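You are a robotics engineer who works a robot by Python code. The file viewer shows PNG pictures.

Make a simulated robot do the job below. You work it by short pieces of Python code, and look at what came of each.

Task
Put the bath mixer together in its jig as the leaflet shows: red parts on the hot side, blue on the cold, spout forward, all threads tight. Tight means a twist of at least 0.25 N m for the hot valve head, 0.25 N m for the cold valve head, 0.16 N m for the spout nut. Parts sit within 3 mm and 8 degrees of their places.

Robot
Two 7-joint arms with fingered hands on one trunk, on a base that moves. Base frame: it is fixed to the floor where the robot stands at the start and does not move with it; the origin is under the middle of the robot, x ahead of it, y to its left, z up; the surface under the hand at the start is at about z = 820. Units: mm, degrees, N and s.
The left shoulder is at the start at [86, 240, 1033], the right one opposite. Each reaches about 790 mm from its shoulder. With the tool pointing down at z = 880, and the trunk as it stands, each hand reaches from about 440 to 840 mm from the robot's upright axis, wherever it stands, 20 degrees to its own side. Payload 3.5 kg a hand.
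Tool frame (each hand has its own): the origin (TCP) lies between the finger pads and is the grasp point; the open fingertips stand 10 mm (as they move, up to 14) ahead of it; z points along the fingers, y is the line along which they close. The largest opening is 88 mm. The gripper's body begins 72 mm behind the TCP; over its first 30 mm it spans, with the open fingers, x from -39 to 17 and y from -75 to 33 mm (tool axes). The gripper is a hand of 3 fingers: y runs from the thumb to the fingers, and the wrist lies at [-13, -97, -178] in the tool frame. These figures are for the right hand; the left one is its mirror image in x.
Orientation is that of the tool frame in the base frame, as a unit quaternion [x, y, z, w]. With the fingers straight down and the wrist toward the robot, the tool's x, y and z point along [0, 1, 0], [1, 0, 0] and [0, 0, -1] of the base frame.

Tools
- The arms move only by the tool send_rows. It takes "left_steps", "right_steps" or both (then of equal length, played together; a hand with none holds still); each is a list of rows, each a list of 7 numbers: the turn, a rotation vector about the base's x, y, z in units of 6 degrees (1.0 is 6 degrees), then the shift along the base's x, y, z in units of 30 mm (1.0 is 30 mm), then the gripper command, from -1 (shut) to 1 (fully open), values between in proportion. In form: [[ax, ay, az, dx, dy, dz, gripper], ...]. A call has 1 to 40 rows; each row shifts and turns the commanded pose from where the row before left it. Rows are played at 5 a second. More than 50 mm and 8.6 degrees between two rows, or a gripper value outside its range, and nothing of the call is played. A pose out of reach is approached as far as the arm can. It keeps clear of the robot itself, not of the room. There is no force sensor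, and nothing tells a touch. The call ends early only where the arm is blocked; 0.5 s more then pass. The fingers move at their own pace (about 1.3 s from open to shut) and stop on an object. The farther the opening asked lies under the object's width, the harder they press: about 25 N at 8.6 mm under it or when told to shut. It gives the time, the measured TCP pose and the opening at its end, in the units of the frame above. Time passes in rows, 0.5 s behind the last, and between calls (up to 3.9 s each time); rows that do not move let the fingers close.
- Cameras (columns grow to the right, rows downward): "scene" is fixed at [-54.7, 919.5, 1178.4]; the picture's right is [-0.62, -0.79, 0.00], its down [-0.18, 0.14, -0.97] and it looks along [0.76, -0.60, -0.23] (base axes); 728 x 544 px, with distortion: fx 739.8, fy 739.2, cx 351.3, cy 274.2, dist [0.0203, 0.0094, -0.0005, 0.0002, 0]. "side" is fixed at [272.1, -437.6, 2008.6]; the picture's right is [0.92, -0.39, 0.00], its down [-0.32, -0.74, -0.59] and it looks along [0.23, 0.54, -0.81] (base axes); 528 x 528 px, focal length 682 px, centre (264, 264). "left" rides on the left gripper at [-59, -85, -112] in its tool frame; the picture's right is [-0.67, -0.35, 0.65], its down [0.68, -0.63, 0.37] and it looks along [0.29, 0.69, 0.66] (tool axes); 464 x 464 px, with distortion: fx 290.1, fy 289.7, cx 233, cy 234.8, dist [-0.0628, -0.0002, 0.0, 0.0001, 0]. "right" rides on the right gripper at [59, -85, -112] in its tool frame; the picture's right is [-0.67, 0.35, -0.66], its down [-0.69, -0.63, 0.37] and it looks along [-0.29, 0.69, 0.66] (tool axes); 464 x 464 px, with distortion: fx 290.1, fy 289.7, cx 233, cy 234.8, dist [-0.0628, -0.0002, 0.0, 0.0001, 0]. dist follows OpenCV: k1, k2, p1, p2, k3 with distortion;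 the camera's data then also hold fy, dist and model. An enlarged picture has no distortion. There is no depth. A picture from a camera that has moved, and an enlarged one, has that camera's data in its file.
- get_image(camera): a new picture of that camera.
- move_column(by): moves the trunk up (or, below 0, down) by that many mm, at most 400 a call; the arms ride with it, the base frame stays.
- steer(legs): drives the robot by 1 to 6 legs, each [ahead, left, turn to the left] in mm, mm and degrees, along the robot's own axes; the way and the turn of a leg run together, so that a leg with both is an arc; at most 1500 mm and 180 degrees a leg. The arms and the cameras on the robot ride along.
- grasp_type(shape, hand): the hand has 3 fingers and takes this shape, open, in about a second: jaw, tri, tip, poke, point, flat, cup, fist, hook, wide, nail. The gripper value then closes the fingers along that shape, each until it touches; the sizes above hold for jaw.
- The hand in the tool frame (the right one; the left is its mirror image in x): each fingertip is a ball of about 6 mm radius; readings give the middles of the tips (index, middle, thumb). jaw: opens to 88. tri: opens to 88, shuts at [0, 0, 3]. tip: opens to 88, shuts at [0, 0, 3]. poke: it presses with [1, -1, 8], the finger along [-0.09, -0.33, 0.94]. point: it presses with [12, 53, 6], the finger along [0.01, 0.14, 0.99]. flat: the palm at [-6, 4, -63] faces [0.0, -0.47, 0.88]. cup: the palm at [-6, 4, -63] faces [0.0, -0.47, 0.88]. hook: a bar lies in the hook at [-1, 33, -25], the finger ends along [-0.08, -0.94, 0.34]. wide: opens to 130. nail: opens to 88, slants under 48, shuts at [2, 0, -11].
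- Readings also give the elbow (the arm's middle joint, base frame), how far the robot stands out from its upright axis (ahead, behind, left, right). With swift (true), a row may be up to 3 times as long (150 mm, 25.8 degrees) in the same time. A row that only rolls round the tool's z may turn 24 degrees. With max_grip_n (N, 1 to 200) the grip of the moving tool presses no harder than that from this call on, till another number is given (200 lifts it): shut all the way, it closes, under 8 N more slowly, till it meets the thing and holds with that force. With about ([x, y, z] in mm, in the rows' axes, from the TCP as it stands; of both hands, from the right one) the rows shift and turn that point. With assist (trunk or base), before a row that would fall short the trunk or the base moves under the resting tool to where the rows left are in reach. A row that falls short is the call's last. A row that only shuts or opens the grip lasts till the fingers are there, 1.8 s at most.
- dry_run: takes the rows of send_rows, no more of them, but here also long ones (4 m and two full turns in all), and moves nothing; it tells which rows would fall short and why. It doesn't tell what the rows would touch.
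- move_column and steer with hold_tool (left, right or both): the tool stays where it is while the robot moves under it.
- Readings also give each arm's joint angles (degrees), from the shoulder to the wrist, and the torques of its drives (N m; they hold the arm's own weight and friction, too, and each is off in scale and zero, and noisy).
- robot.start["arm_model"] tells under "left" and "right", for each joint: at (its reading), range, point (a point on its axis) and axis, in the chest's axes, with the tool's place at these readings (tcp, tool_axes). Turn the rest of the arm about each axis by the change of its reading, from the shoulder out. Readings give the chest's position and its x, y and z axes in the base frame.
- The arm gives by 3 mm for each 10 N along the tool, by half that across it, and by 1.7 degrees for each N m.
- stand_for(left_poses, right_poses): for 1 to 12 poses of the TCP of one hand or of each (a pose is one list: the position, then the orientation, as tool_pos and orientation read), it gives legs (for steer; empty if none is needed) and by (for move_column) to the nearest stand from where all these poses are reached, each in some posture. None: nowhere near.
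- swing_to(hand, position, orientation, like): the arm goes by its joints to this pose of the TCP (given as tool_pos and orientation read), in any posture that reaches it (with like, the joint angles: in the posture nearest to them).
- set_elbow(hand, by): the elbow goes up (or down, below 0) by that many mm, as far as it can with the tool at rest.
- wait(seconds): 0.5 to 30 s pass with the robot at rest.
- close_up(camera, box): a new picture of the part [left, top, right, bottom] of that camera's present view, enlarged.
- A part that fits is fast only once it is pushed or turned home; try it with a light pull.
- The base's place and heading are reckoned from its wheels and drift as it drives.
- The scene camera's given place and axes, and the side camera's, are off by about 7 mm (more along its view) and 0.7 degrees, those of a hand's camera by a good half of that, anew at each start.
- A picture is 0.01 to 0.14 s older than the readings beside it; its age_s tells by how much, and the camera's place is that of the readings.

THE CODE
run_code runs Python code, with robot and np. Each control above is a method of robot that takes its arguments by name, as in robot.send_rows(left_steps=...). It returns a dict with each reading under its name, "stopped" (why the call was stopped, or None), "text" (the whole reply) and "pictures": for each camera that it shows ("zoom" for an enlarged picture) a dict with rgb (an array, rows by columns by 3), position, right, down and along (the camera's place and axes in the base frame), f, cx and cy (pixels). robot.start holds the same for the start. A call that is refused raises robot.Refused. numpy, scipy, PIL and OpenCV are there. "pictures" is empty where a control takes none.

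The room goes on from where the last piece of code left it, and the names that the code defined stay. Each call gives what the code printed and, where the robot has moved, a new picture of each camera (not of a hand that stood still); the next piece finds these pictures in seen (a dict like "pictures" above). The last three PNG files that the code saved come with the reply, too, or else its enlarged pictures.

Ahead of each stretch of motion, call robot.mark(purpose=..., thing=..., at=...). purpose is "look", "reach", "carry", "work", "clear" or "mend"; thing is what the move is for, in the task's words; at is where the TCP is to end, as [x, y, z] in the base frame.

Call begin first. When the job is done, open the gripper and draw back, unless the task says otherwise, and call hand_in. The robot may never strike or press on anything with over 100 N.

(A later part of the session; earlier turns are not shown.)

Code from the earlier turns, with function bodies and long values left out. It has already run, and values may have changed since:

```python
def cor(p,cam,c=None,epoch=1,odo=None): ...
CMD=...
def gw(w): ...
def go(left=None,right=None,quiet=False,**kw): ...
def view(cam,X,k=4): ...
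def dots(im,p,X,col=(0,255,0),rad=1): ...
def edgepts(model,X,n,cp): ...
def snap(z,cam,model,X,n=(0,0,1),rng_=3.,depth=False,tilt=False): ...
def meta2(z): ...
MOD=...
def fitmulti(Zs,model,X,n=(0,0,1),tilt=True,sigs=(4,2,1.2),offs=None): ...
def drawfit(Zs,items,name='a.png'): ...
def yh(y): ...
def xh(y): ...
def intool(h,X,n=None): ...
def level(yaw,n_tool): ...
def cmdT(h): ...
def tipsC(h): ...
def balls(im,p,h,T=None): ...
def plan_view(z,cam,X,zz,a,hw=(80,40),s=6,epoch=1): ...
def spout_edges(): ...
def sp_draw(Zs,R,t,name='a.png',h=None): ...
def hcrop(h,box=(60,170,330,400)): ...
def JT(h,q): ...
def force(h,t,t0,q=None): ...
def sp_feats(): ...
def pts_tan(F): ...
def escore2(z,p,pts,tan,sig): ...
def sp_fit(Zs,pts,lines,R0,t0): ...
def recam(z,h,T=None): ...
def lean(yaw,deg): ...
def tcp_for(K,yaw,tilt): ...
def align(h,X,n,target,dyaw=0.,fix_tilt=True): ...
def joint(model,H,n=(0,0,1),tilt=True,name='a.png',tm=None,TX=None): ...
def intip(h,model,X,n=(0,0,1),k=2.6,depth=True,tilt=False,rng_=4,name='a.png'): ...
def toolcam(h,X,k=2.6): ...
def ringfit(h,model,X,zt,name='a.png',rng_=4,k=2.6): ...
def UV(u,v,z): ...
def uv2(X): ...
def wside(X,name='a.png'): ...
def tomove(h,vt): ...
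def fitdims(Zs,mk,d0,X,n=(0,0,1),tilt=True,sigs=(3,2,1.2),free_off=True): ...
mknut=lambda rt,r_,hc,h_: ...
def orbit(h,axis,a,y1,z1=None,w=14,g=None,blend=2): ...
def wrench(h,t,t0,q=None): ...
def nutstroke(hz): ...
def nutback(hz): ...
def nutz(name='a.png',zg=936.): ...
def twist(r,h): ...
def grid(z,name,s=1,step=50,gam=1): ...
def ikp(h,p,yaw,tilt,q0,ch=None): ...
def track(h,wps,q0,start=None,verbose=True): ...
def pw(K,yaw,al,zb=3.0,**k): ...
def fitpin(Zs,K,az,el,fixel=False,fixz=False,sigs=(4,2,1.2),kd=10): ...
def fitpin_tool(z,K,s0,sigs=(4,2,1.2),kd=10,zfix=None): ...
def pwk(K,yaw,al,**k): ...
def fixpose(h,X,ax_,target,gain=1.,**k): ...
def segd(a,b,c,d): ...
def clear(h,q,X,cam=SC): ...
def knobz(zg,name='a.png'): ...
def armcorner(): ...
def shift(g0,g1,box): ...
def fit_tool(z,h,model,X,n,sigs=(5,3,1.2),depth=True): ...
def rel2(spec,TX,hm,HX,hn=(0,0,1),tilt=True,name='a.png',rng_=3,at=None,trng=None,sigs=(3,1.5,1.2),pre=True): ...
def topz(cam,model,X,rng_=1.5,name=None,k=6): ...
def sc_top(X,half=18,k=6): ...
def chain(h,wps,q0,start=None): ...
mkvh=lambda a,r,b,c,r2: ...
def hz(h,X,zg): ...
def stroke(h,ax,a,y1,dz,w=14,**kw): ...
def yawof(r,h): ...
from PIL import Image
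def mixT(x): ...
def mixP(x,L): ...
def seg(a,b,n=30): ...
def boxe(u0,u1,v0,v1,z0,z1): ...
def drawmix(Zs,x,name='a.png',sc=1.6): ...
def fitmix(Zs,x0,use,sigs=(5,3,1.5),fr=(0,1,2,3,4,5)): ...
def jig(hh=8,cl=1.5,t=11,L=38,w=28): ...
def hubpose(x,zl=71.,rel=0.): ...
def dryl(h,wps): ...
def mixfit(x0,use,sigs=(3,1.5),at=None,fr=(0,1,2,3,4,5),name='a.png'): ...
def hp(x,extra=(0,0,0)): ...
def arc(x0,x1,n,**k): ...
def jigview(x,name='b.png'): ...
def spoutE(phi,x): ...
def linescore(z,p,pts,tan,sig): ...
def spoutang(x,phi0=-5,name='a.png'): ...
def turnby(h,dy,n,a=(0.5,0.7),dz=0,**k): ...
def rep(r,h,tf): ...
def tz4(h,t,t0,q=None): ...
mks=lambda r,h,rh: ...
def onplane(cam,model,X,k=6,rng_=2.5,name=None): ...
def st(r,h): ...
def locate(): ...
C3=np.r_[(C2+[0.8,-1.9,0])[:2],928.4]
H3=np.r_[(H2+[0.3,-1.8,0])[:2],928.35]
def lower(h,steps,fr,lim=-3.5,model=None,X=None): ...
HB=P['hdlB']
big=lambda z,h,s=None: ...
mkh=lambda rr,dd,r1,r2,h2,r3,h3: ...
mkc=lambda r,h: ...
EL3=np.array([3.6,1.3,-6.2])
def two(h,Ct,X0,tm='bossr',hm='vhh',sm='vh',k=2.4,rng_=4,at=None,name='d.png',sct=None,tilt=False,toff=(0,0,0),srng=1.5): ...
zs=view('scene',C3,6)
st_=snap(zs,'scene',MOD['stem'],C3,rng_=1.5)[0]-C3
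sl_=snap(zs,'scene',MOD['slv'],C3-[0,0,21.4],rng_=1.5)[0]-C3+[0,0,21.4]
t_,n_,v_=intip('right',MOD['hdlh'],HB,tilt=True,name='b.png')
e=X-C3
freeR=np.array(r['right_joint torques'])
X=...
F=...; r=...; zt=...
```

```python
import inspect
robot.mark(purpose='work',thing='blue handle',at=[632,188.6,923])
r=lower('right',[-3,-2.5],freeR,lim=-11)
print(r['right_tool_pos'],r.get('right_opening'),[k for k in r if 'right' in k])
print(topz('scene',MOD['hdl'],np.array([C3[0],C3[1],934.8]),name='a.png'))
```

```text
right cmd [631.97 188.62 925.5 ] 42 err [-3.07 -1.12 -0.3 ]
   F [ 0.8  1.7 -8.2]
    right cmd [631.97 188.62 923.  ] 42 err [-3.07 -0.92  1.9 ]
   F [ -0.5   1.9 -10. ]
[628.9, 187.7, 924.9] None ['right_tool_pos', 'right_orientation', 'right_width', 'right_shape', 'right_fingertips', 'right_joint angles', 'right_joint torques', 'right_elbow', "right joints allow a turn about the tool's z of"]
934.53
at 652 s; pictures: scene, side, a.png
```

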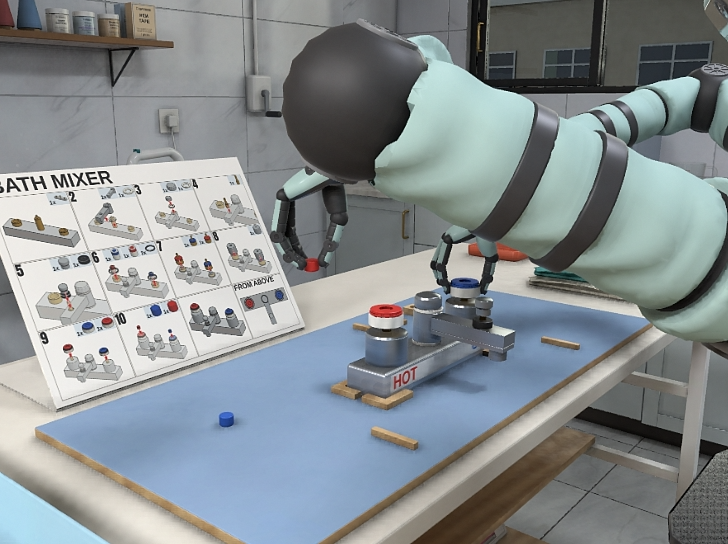

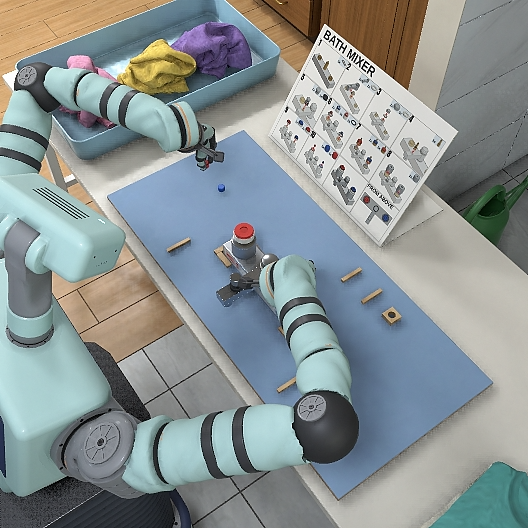

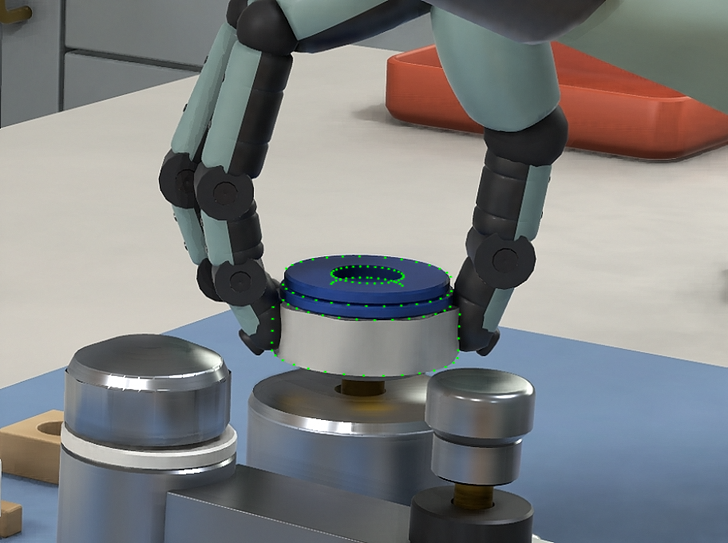

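```python
robot.mark(purpose='work',thing='blue handle',at=[632,188.6,930.5])
r=go(right=[dict(d=[0,0,7.5],n=3)],quiet=True)
print(force('right',r['right_joint torques'],freeR).round(1),r['right_tool_pos'],r['right_width'])
print(topz('scene',MOD['hdl'],np.array([C3[0],C3[1],934.8]),name='a.png'))
```

```text
right cmd [631.97 188.62 930.5 ] 42 err [-0.87 -1.82 -3.2 ]
[ 0.4 -0.5  6.4] [631.1, 186.8, 927.3] 29.0
934.55
at 653 s; pictures: scene, side, a.png
```

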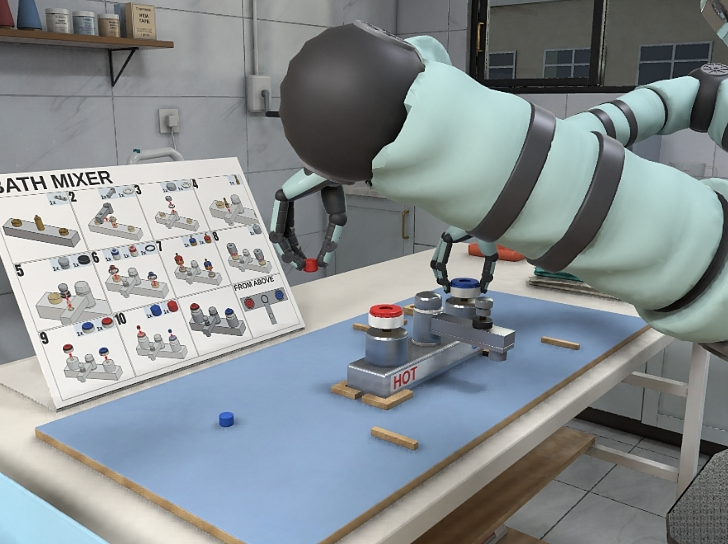

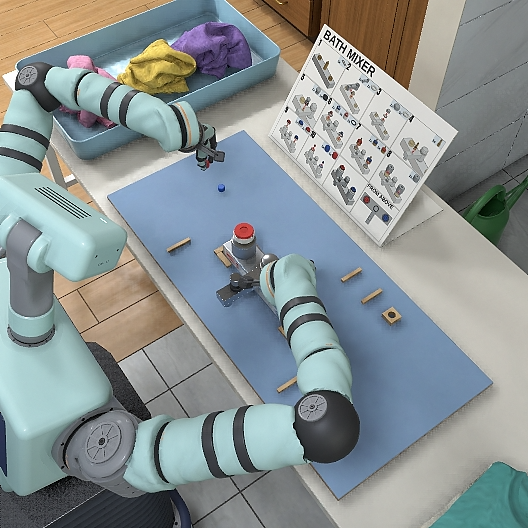

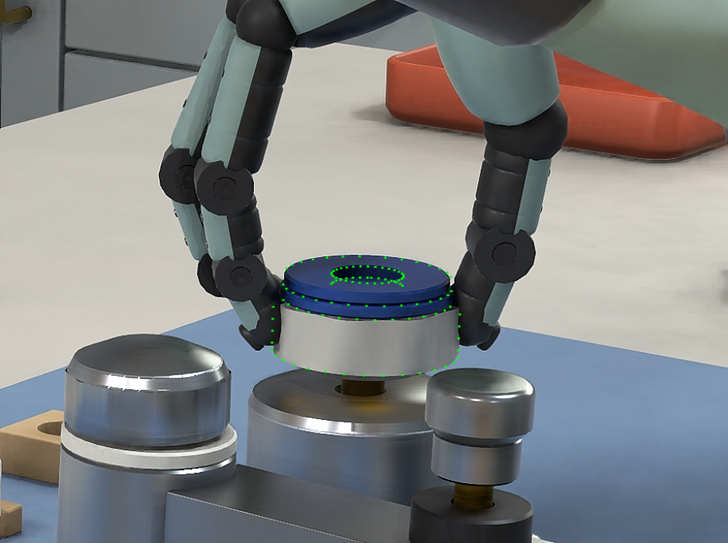

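```python
robot.mark(purpose='clear',thing='blue handle',at=[632,188.6,928])
r=go(right=[dict(d=[0,0,-2.5],n=1),dict(g=gw(56),gnow=True,n=1,hold=3)],quiet=True)
print(r['right_tool_pos'],r['right_width'],r['right_fingertips'])
print(topz('scene',MOD['hdl'],np.array([C3[0],C3[1],934.8]),name='a.png'))
```

```text
right cmd [631.97 188.62 928.  ] 42 err [-0.37 -2.32 -1.2 ]
[631.6, 186.3, 926.8] 57.6 [[7.6, 34.0, 3.0], [-7.4, 33.7, 4.1], [0.2, -34.5, 2.9]]
934.54
at 655 s; pictures: scene, right, side, a.png
```

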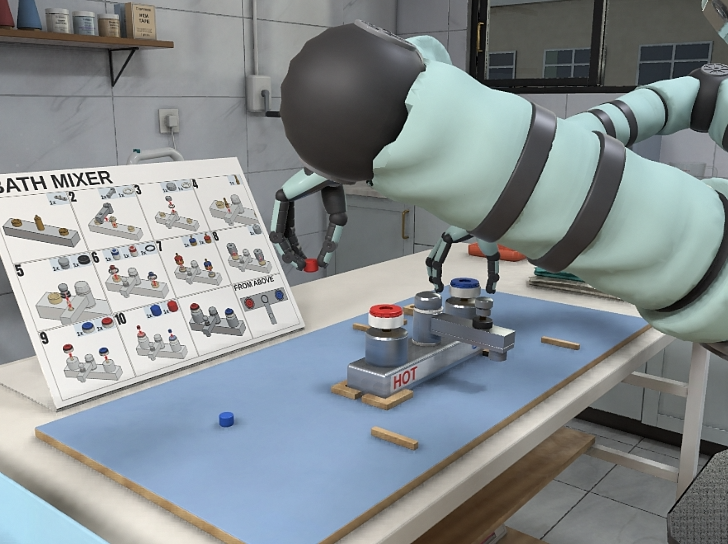

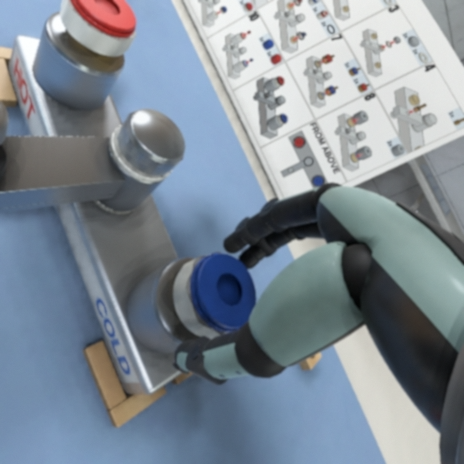

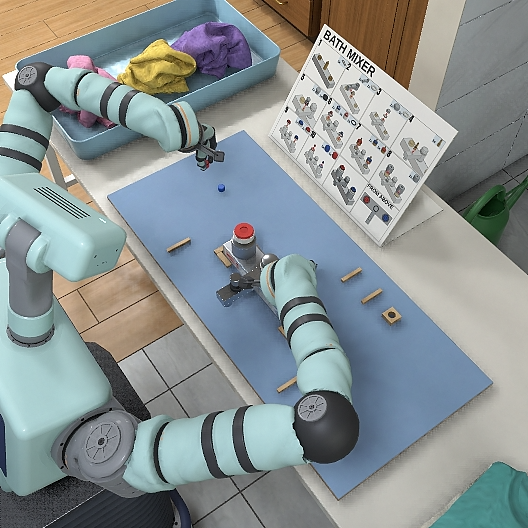

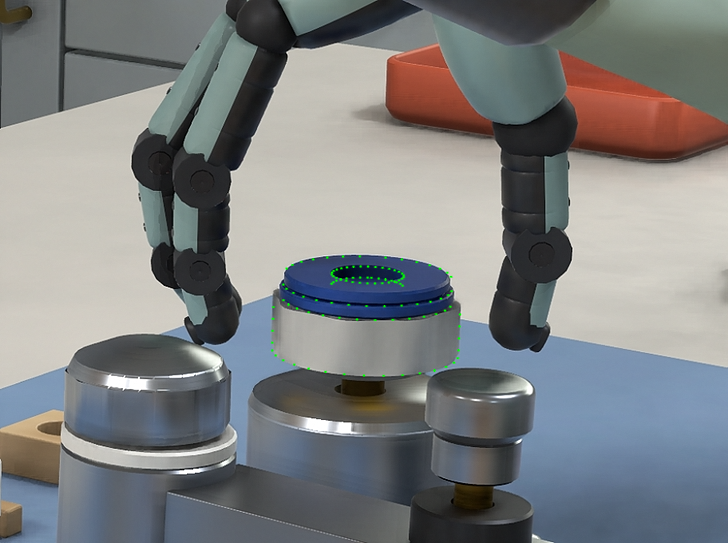

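```python
HT=np.array([H3[0],H3[1],934.6]);CT=np.array([C3[0],C3[1],934.55])
wr=[dict(d=[0,0,45],n=2,via=True),dict(p=[600,20,1010],yaw=25,g=1,via=True),dict(p=[560,-170,1010],yaw=0)]
pl_=HT+[0,0,18]-EL3
wl=[dict(n=3),dict(p=pl_+[-3,14,32],via=True,v=36),dict(p=pl_+[0,0,12],n=2,via=True),dict(p=pl_,n=2)]
print(dryl('right',wr));print(dryl('left',wl))
```

```text
12 every row is in reach
None
11 every row is in reach
None
at 655 s; pictures: scene, side
```

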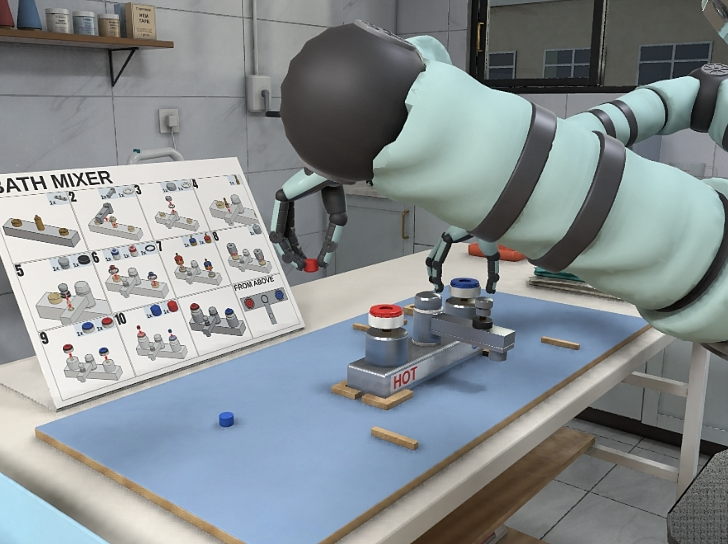

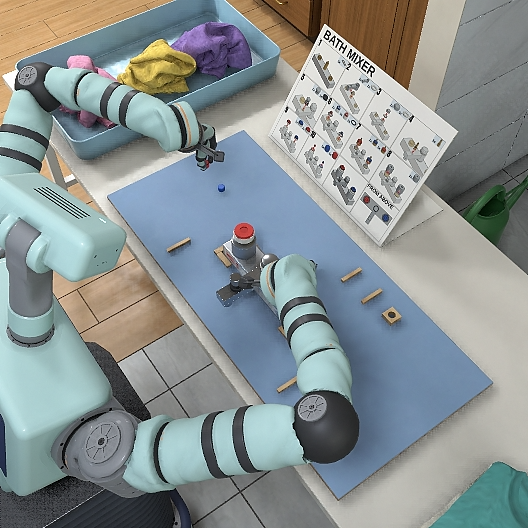

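```python
robot.mark(purpose='carry',thing='red cap',at=[float(v) for v in pl_])
r=go(left=wl,right=wr,quiet=True)
freeL=np.array(r['left_joint torques']);print(r['left_width'])
X=two('left',HT,HT+[0,0,18],tm='hdlh',hm='cap',sm='cap',sct='hdl',k=3,at=HT+[0,0,8])
```

```text
left cmd [588.73 361.97 958.8 ] 52 err [ 0.97  0.93 -6.1 ]
    right cmd [ 560. -170. 1010.] 0 err [-2.1 -0.1 -4.1]
10.4
oh [ 0.1  -1.09 -0.82] os [-0.13 -0.13 -0.02] held-target [-1.71  0.09 19.18] res [ 0.02 -0.03  0.03  0.02] tilts [0. 0.] [0. 0.]
at 659 s; pictures: scene, right, left, side, d.png
```

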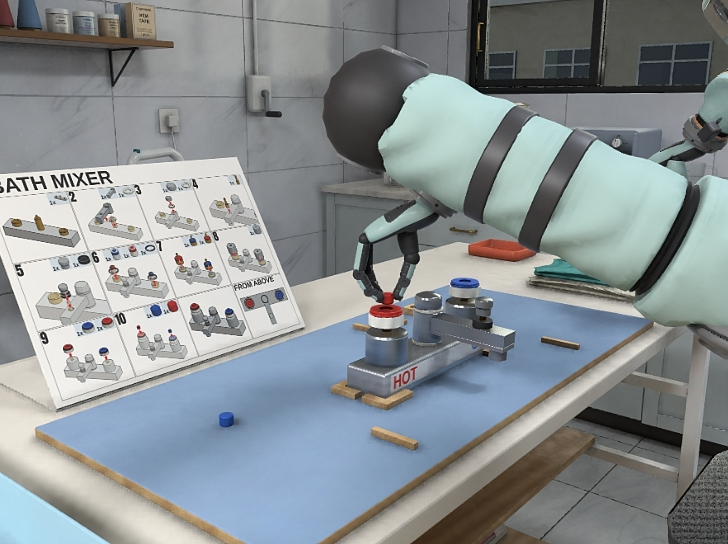

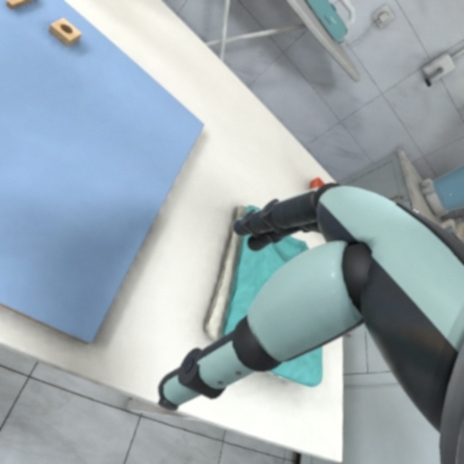

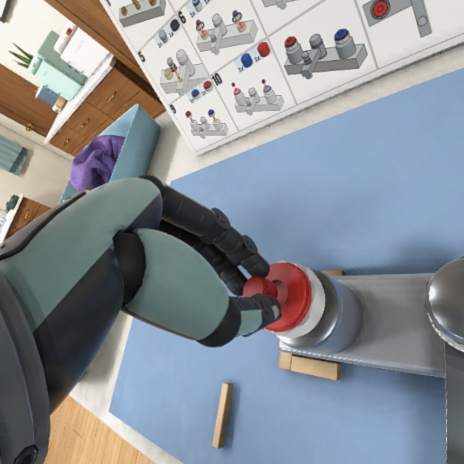

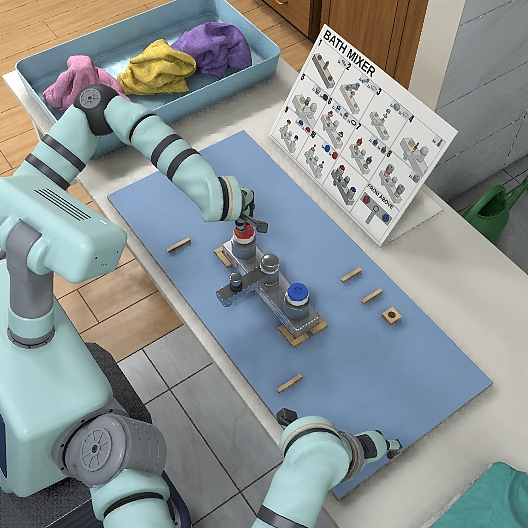

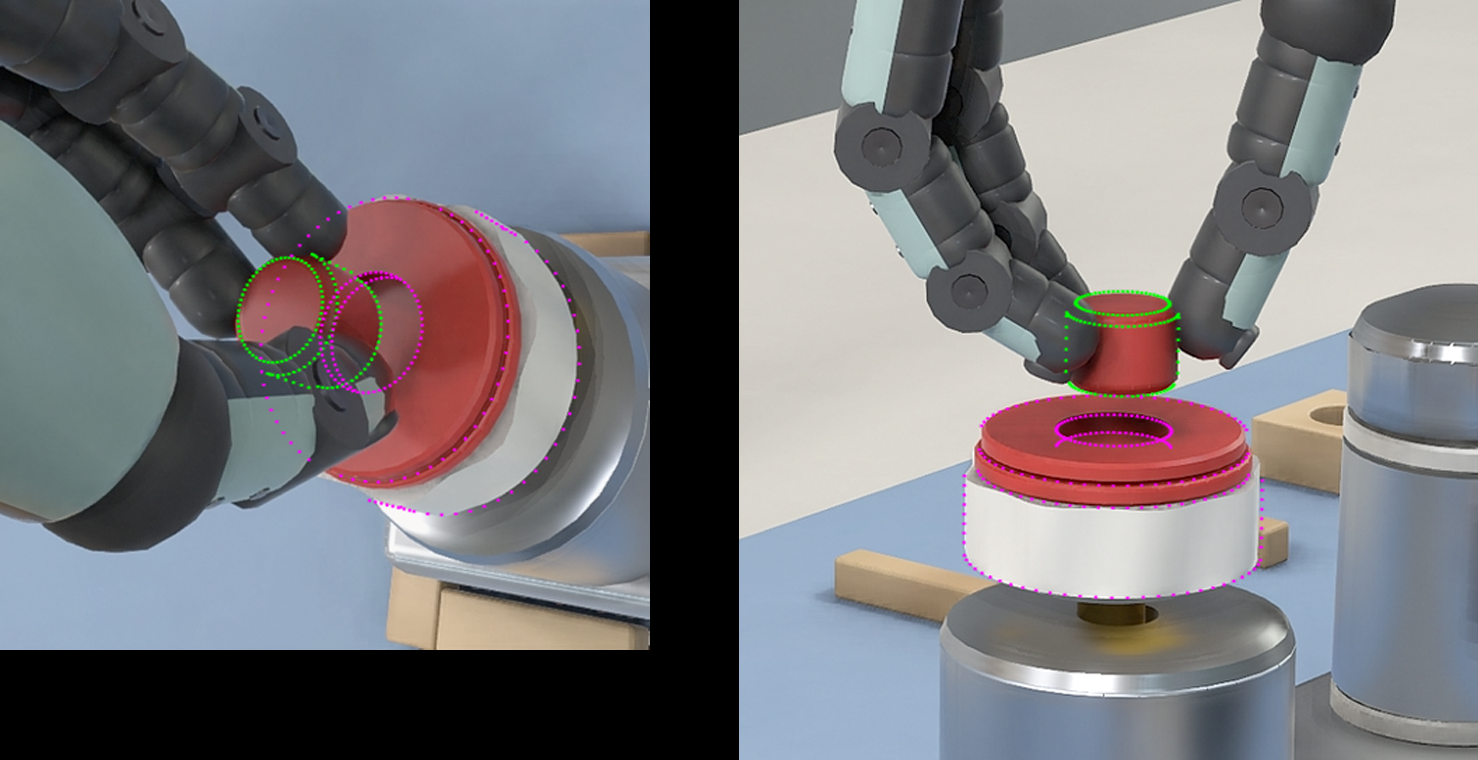

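```python
r=go(left=[dict(d=[1.4,-.1,-6],n=2)],quiet=True)
freeL=np.array(r['left_joint torques']);print(r['left_width'])
X=two('left',HT,HT+[0,0,13.2],tm='hdlh',hm='cap',sm='cap',sct='hdl',k=3,at=HT+[0,0,6],rng_=2)
```

```text
left cmd [590.13 361.87 952.8 ] 52 err [ 3.07  0.43 -5.6 ]
11.0
oh [ 0.73 -0.54 -0.4 ] os [-0.13 -0.12 -0.08] held-target [ 0.23 -0.78 13.6 ] res [ 0.09 -0.11  0.12  0.07] tilts [0. 0.] [0. 0.]
at 660 s; pictures: scene, left, side, d.png
```

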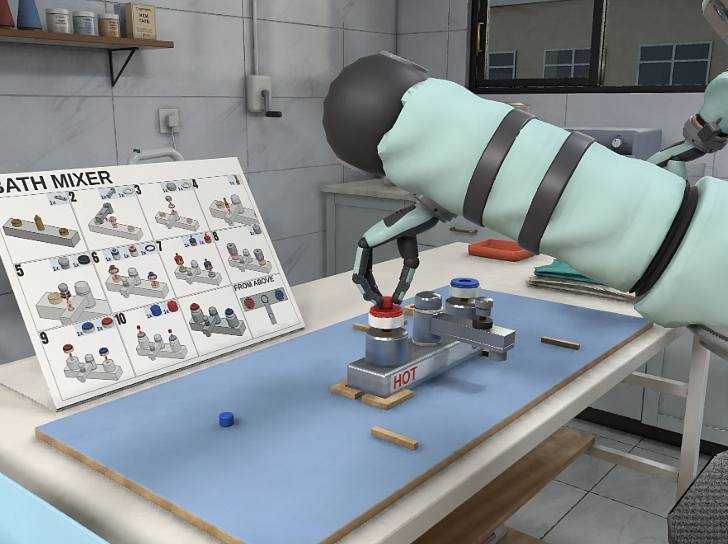

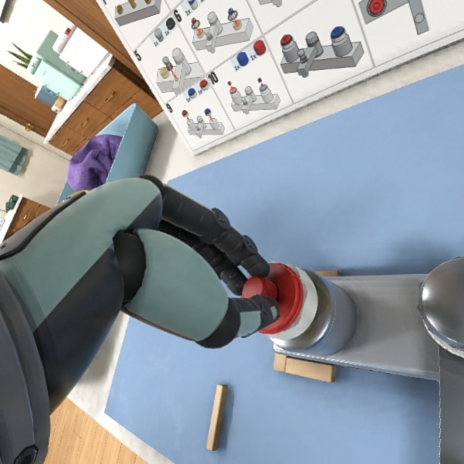

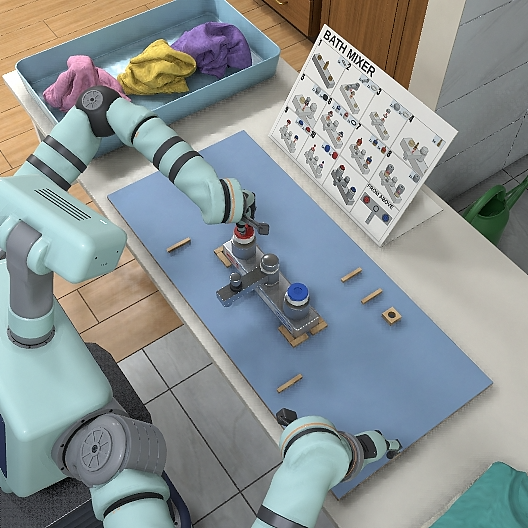

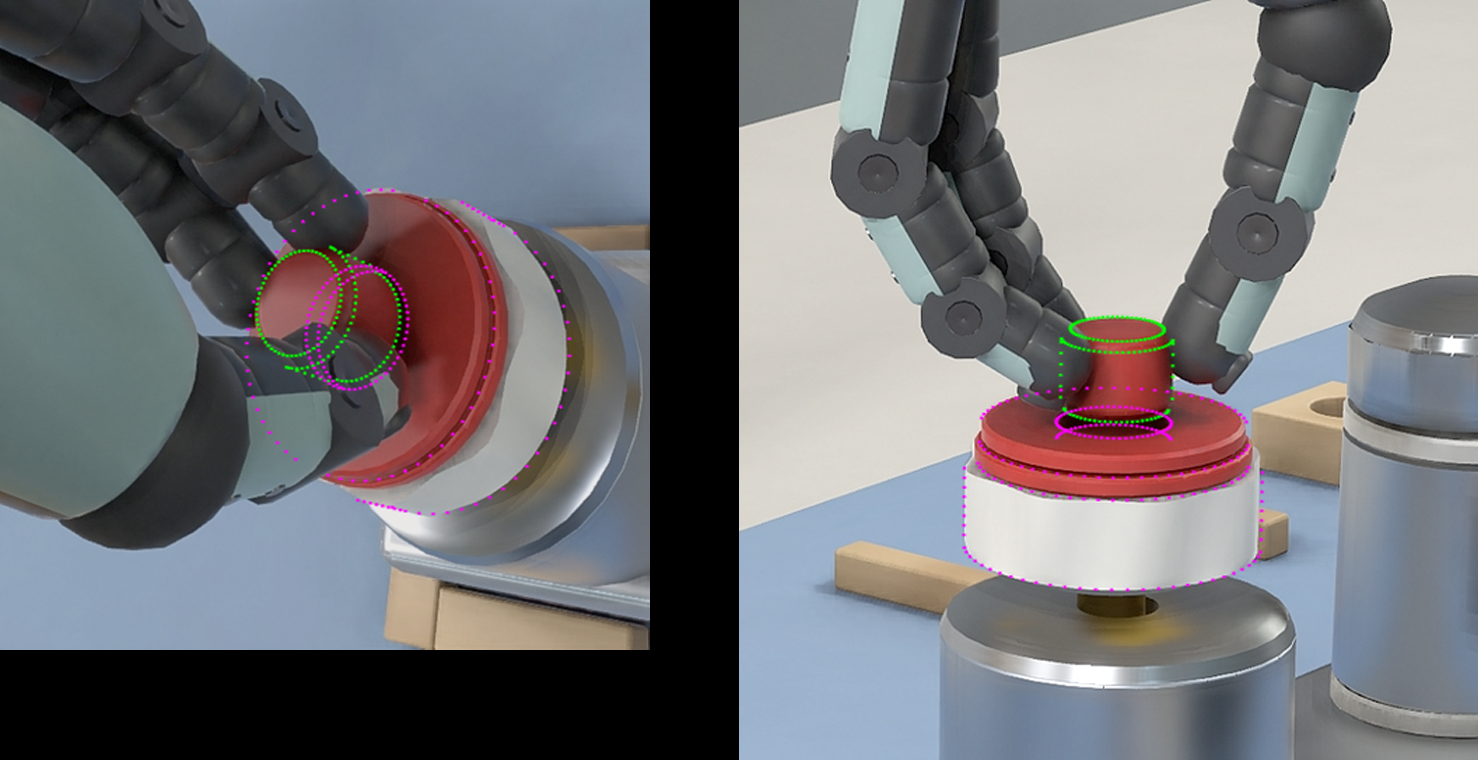

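```python
robot.mark(purpose='work',thing='red cap',at=[590,362.4,947.5])
r=lower('left',[[-.1,.55,-3],-2],freeL,lim=-3.5);print(r['left_width'],r['left_fingertips'])
X=two('left',HT,HT+[0,0,9.5],tm='hdlh',hm='cap',sm='cap',sct='hdl',k=3,at=HT+[0,0,6],rng_=2)
```

```text
left cmd [590.03 362.42 949.8 ] 52 err [ 2.57  2.18 -4.4 ]
   F [0.7 0.4 0. ]
    left cmd [590.03 362.42 947.8 ] 52 err [ 3.37  1.08 -4.8 ]
   F [-5.8  0.4 -2.9]
11.3 [[-6.4, 9.2, 3.4], [7.7, 10.3, 2.6], [-0.6, -12.1, 2.3]]
oh [ 1.02 -0.58 -0.42] os [-0.11 -0.07 -0.14] held-target [-0.09  0.55 10.54] res [ 0.08 -0.1   0.1   0.06] tilts [0. 0.] [0. 0.]
at 661 s; pictures: scene, left, side, d.png
```

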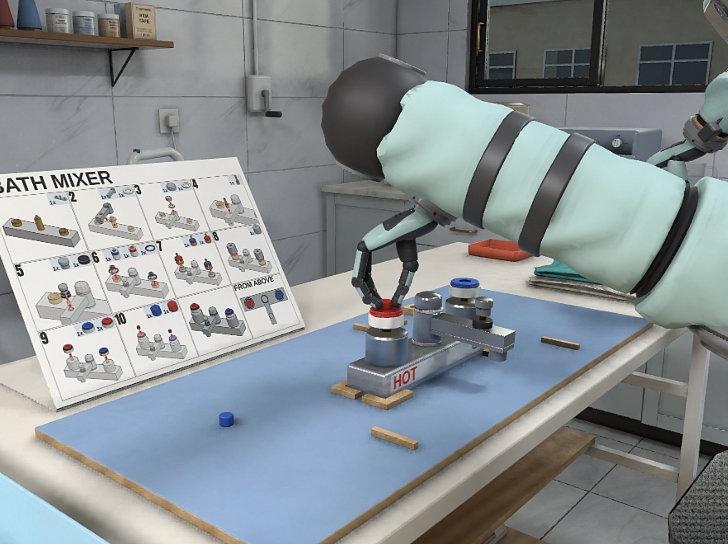

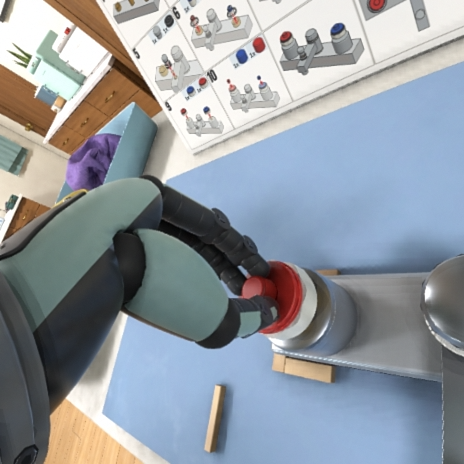

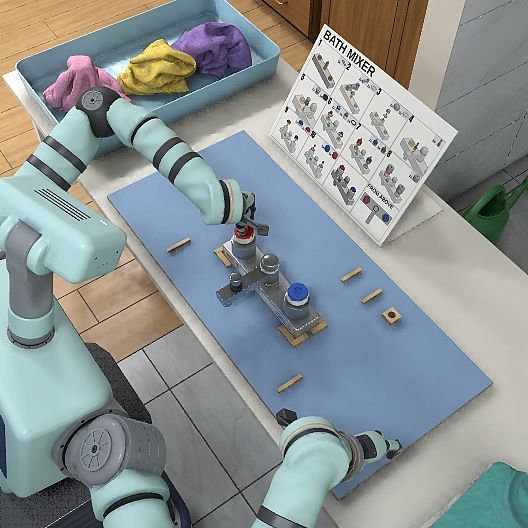

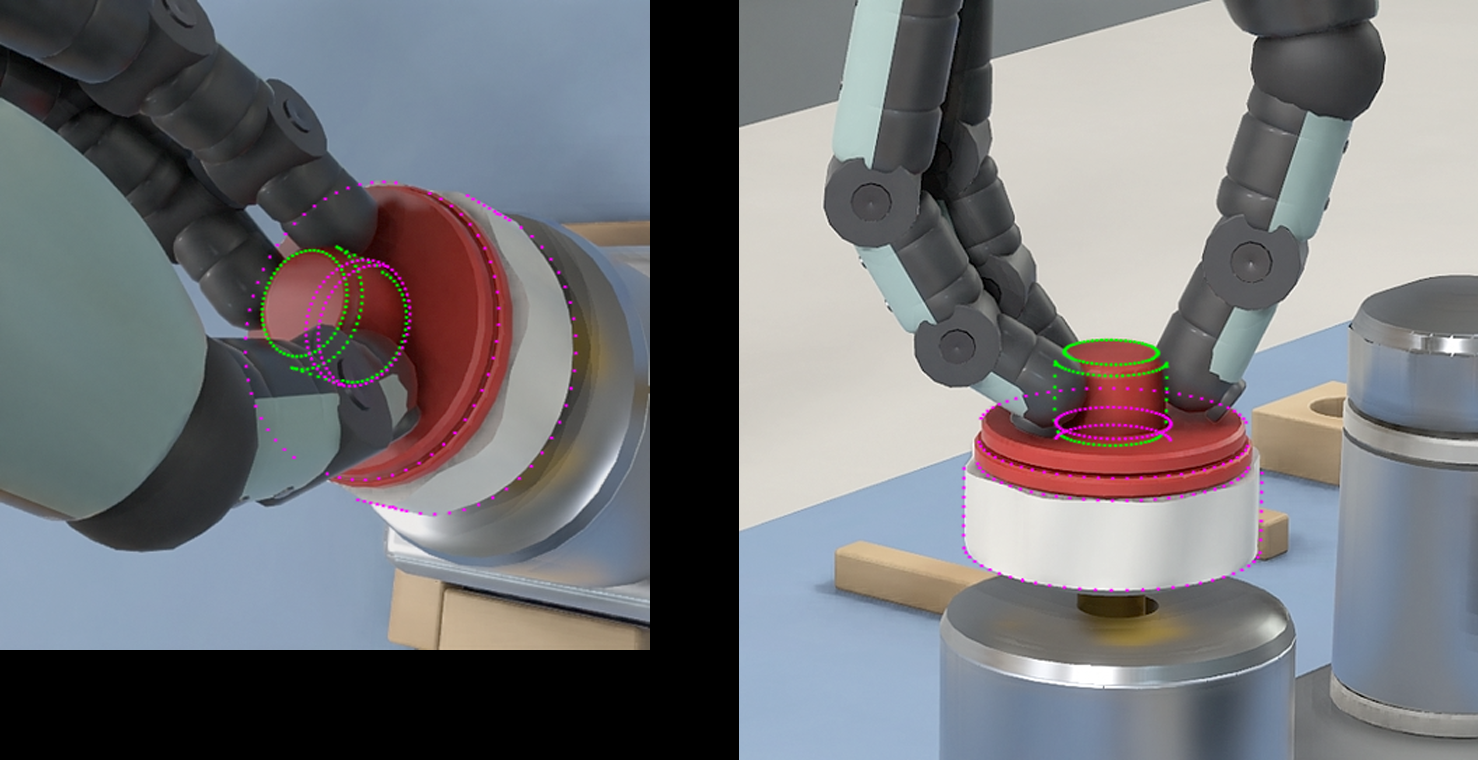

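```python
r=go(left=[dict(g=gw(25),gnow=True,d=[-.6,0,.4],n=1,hold=2),dict(d=[0,0,4],n=1)],quiet=True);print(r['left_width'],r['left_fingertips'])
X=two('left',HT,HT+[0,0,10],tm='hdlh',hm='cap',sm='cap',sct='hdl',k=3,at=HT+[0,0,6],rng_=2,tilt=True)
```

```text
left cmd [589.43 362.42 952.2 ] 52 err [ 2.67  2.18 -6.4 ]
26.6 [[-6.4, 19.0, 2.9], [7.3, 20.5, 4.0], [-0.6, -19.9, 1.4]]
oh [-0.05 -0.32 -0.26] os [-0.13 -0.1  -0.11] held-target [-0.11  0.62 10.81] res [ 0.02 -0.03  0.03  0.02] tilts [-2.   1.5] [ 1.9 -1.1]
at 663 s; pictures: scene, left, side, d.png
```

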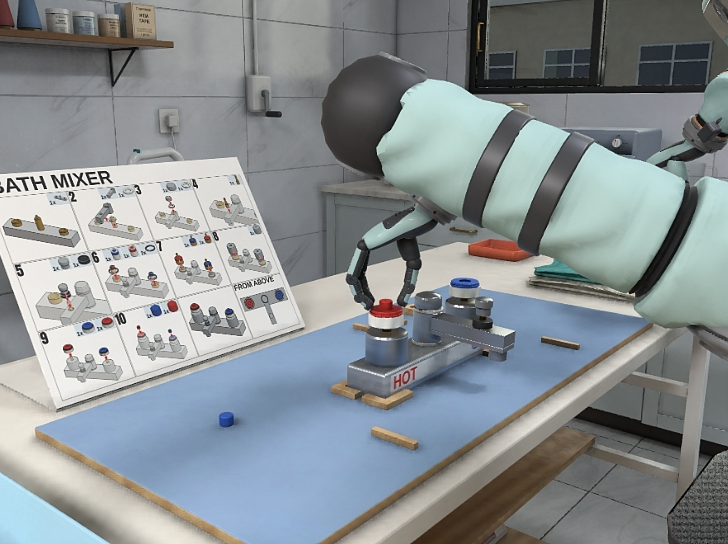

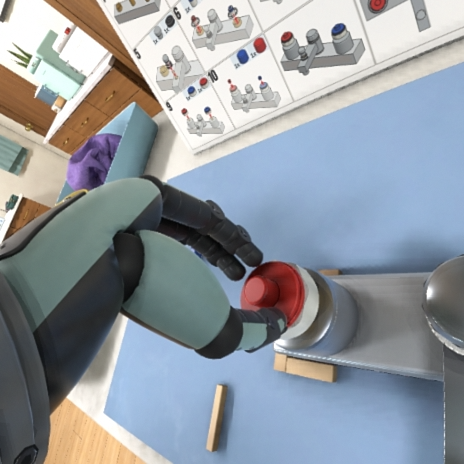

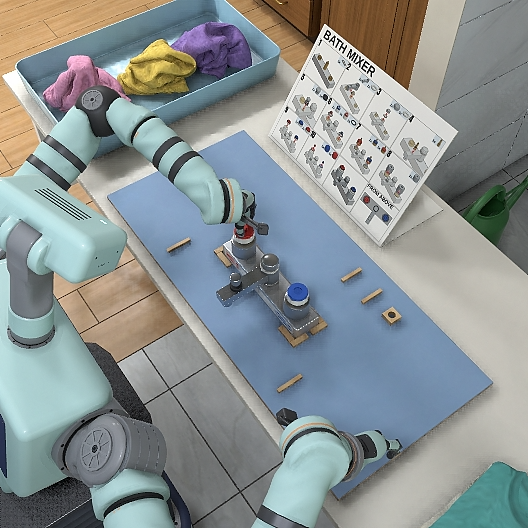

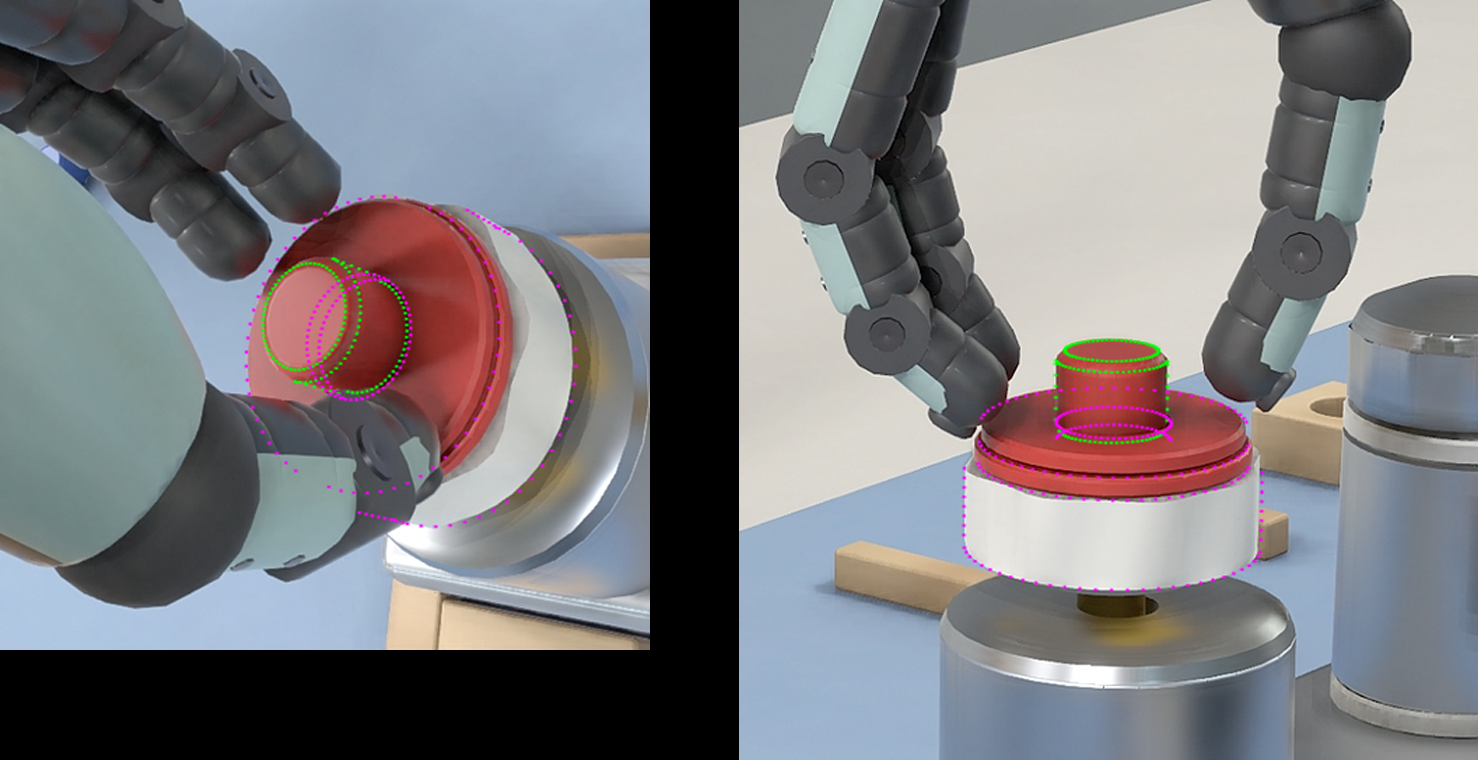

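```python
r=go(left=[dict(d=[0,0,13],n=2),dict(g=-1,gnow=True,n=1,hold=1)],quiet=True,max_grip_n=20);print(r['left_width'],r['left_fingertips'],r['left_tool_pos'])
freeL=np.array(r['left_joint torques'])
c,_,_=intip('left',MOD['cap'],HT+[0,.5,10.8],k=3.5,depth=False,name='a.png');print(c.round(2))
z=view('scene',HT+[0,0,10],6);Image.fromarray(z['rgb']).save('b.png')
```

```text
left cmd [589.43 362.42 965.2 ] 52 err [ 4.17  1.58 -7.7 ]
0.1 [[-8.7, -1.6, 1.9], [9.2, -4.0, 0.3], [0.3, 3.0, 0.1]] [593.6, 364.0, 957.5]
[-0.56 -0.86 12.67]
at 666 s; pictures: scene, left, side, a.png, b.png
```

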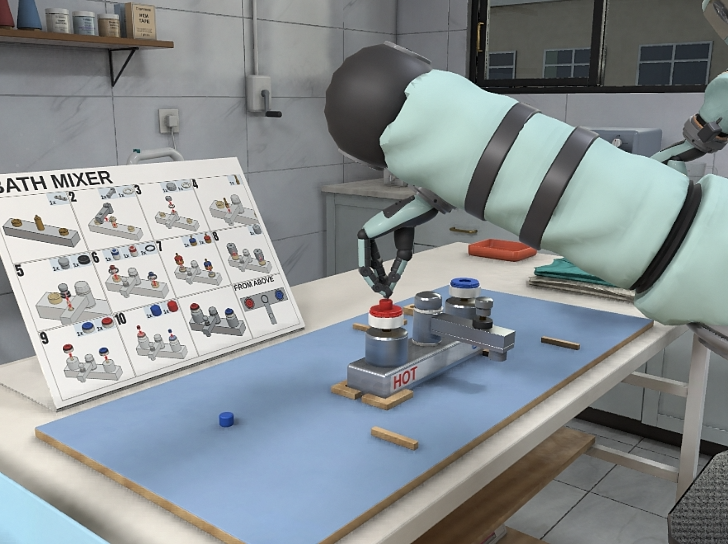

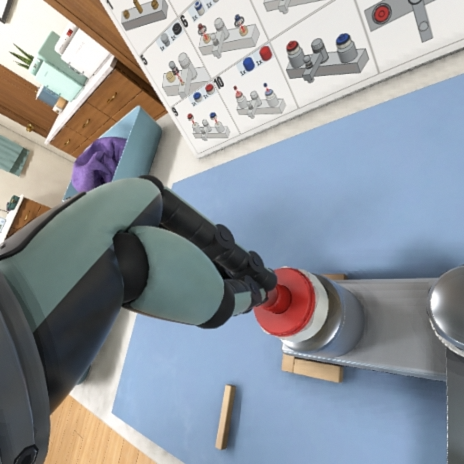

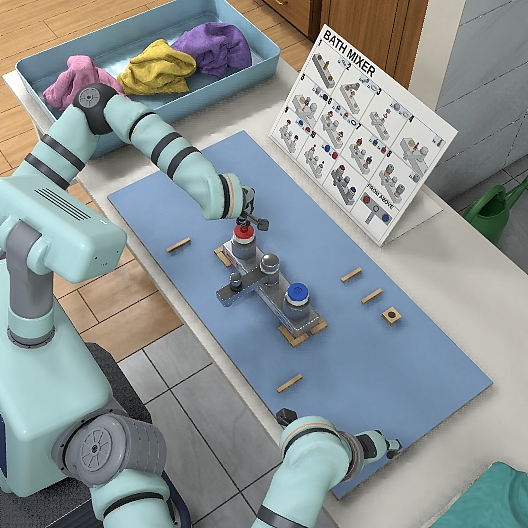

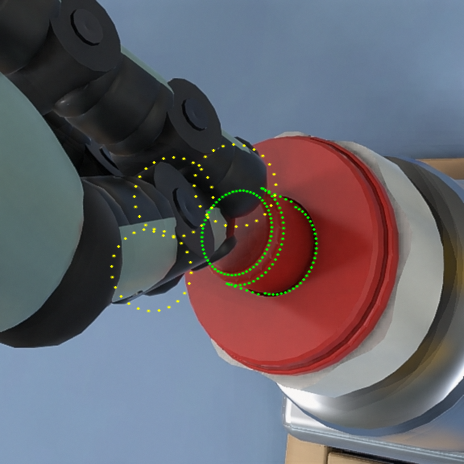

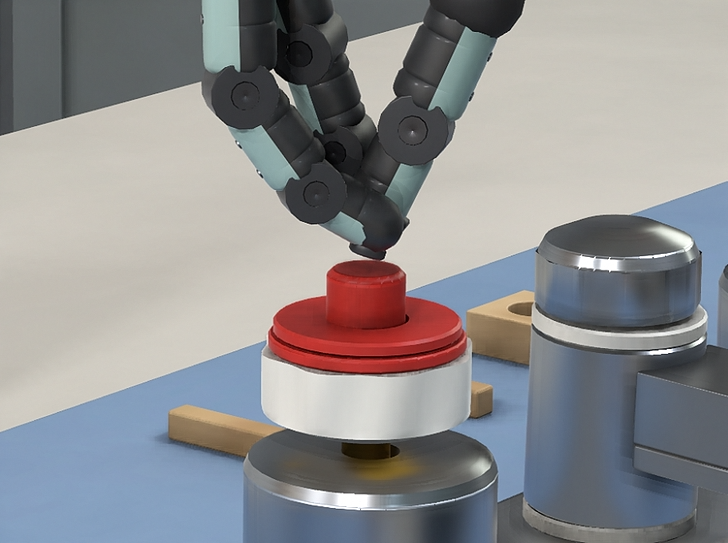

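```python
d=tomove('left',[6.3,-1.2,0])+[0,0,-1.5]
robot.mark(purpose='work',thing='red cap',at=[float(v) for v in CMD['left']['p']+d+[0,0,-9]])
r=go(left=[dict(d=d,n=2)],quiet=True);freeL=np.array(r['left_joint torques'])
r=lower('left',[-4,-3],freeL,lim=-8);print(r['left_fingertips'],r['left_tool_pos'])
print(topz('scene',MOD['cap'],HT+[0,0,9.8],name='a.png')-HT[2])
z=view('scene',HT+[0,0,10],6);Image.fromarray(z['rgb']).save('b.png')
```

```text
left cmd [583.73 365.35 963.7 ] 52 err [ 1.97  1.95 -6.9 ]
    left cmd [583.73 365.35 959.7 ] 52 err [ 2.57  1.95 -6.6 ]
   F [-1.2  0.1 -0.1]
    left cmd [583.73 365.35 956.7 ] 52 err [ 2.07  1.85 -4.1 ]
   F [-4.5 -0.3 -3.4]
[[-6.6, -0.5, 2.2], [8.9, -6.1, -1.9], [-0.6, 5.3, -2.0]] [585.8, 367.2, 952.6]
10.110000000000014
at 668 s; pictures: scene, left, side, a.png, b.png
```

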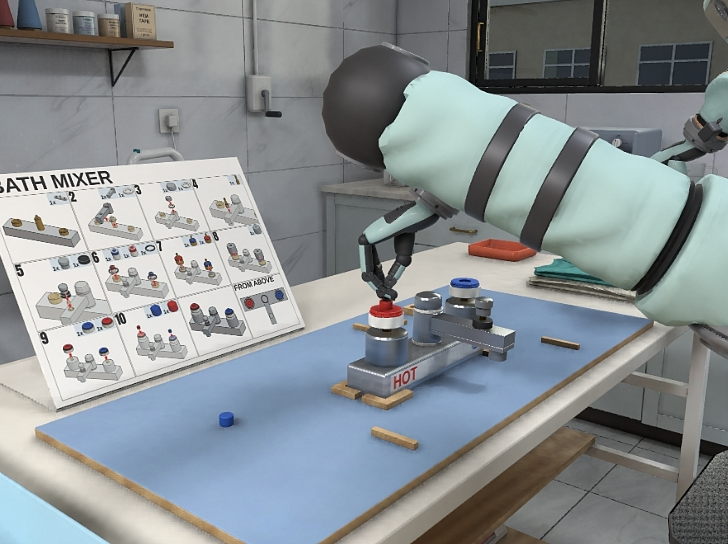

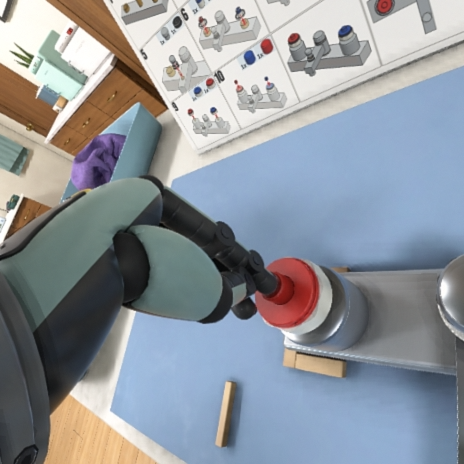

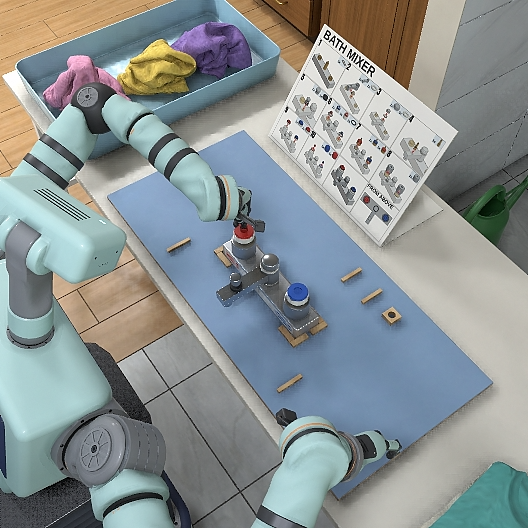

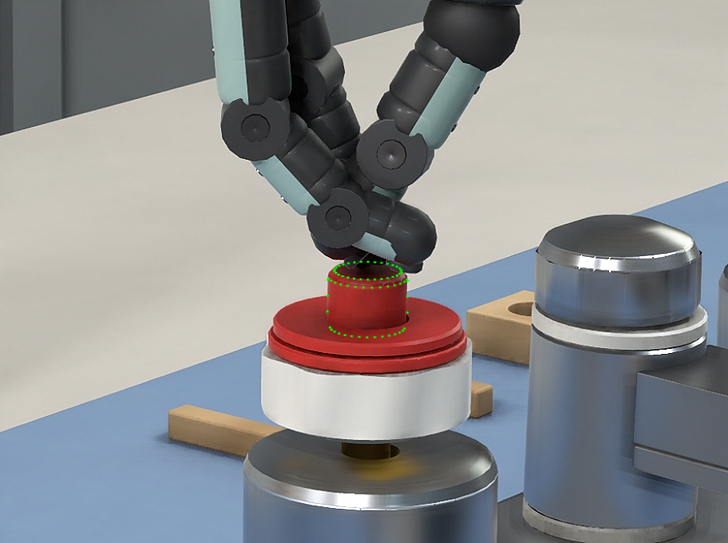

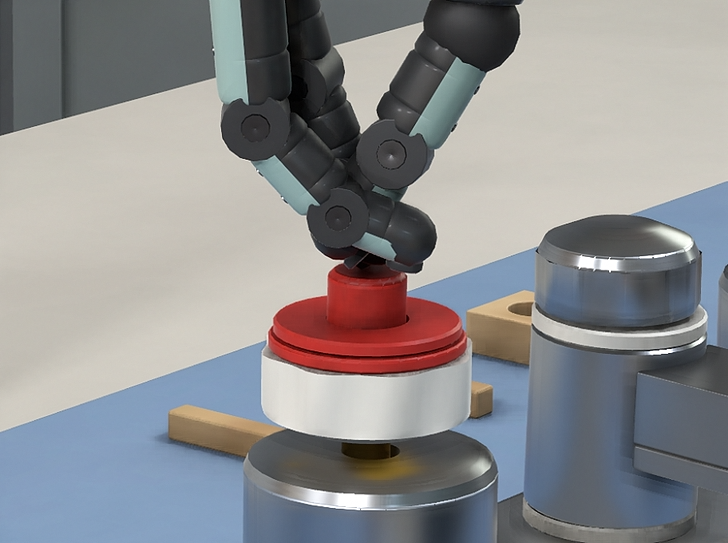

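```python
r=lower('left',[[-.5,0,-3.5]],freeL,lim=-9);print(r['left_fingertips'],r['left_tool_pos'])
print(topz('scene',MOD['cap'],HT+[0,0,9.0],name='a.png')-HT[2])
z=view('scene',HT+[0,0,10],6);Image.fromarray(z['rgb']).save('b.png')
```

```text
left cmd [583.23 365.35 953.2 ] 52 err [ 3.87  1.85 -2.4 ]
   F [-8.1 -0.9 -9.3]
[[-6.6, -0.5, 2.2], [8.9, -6.1, -1.9], [-0.6, 5.3, -2.0]] [587.1, 367.2, 950.8]
8.610000000000014
at 669 s; pictures: scene, side, a.png, b.png
```

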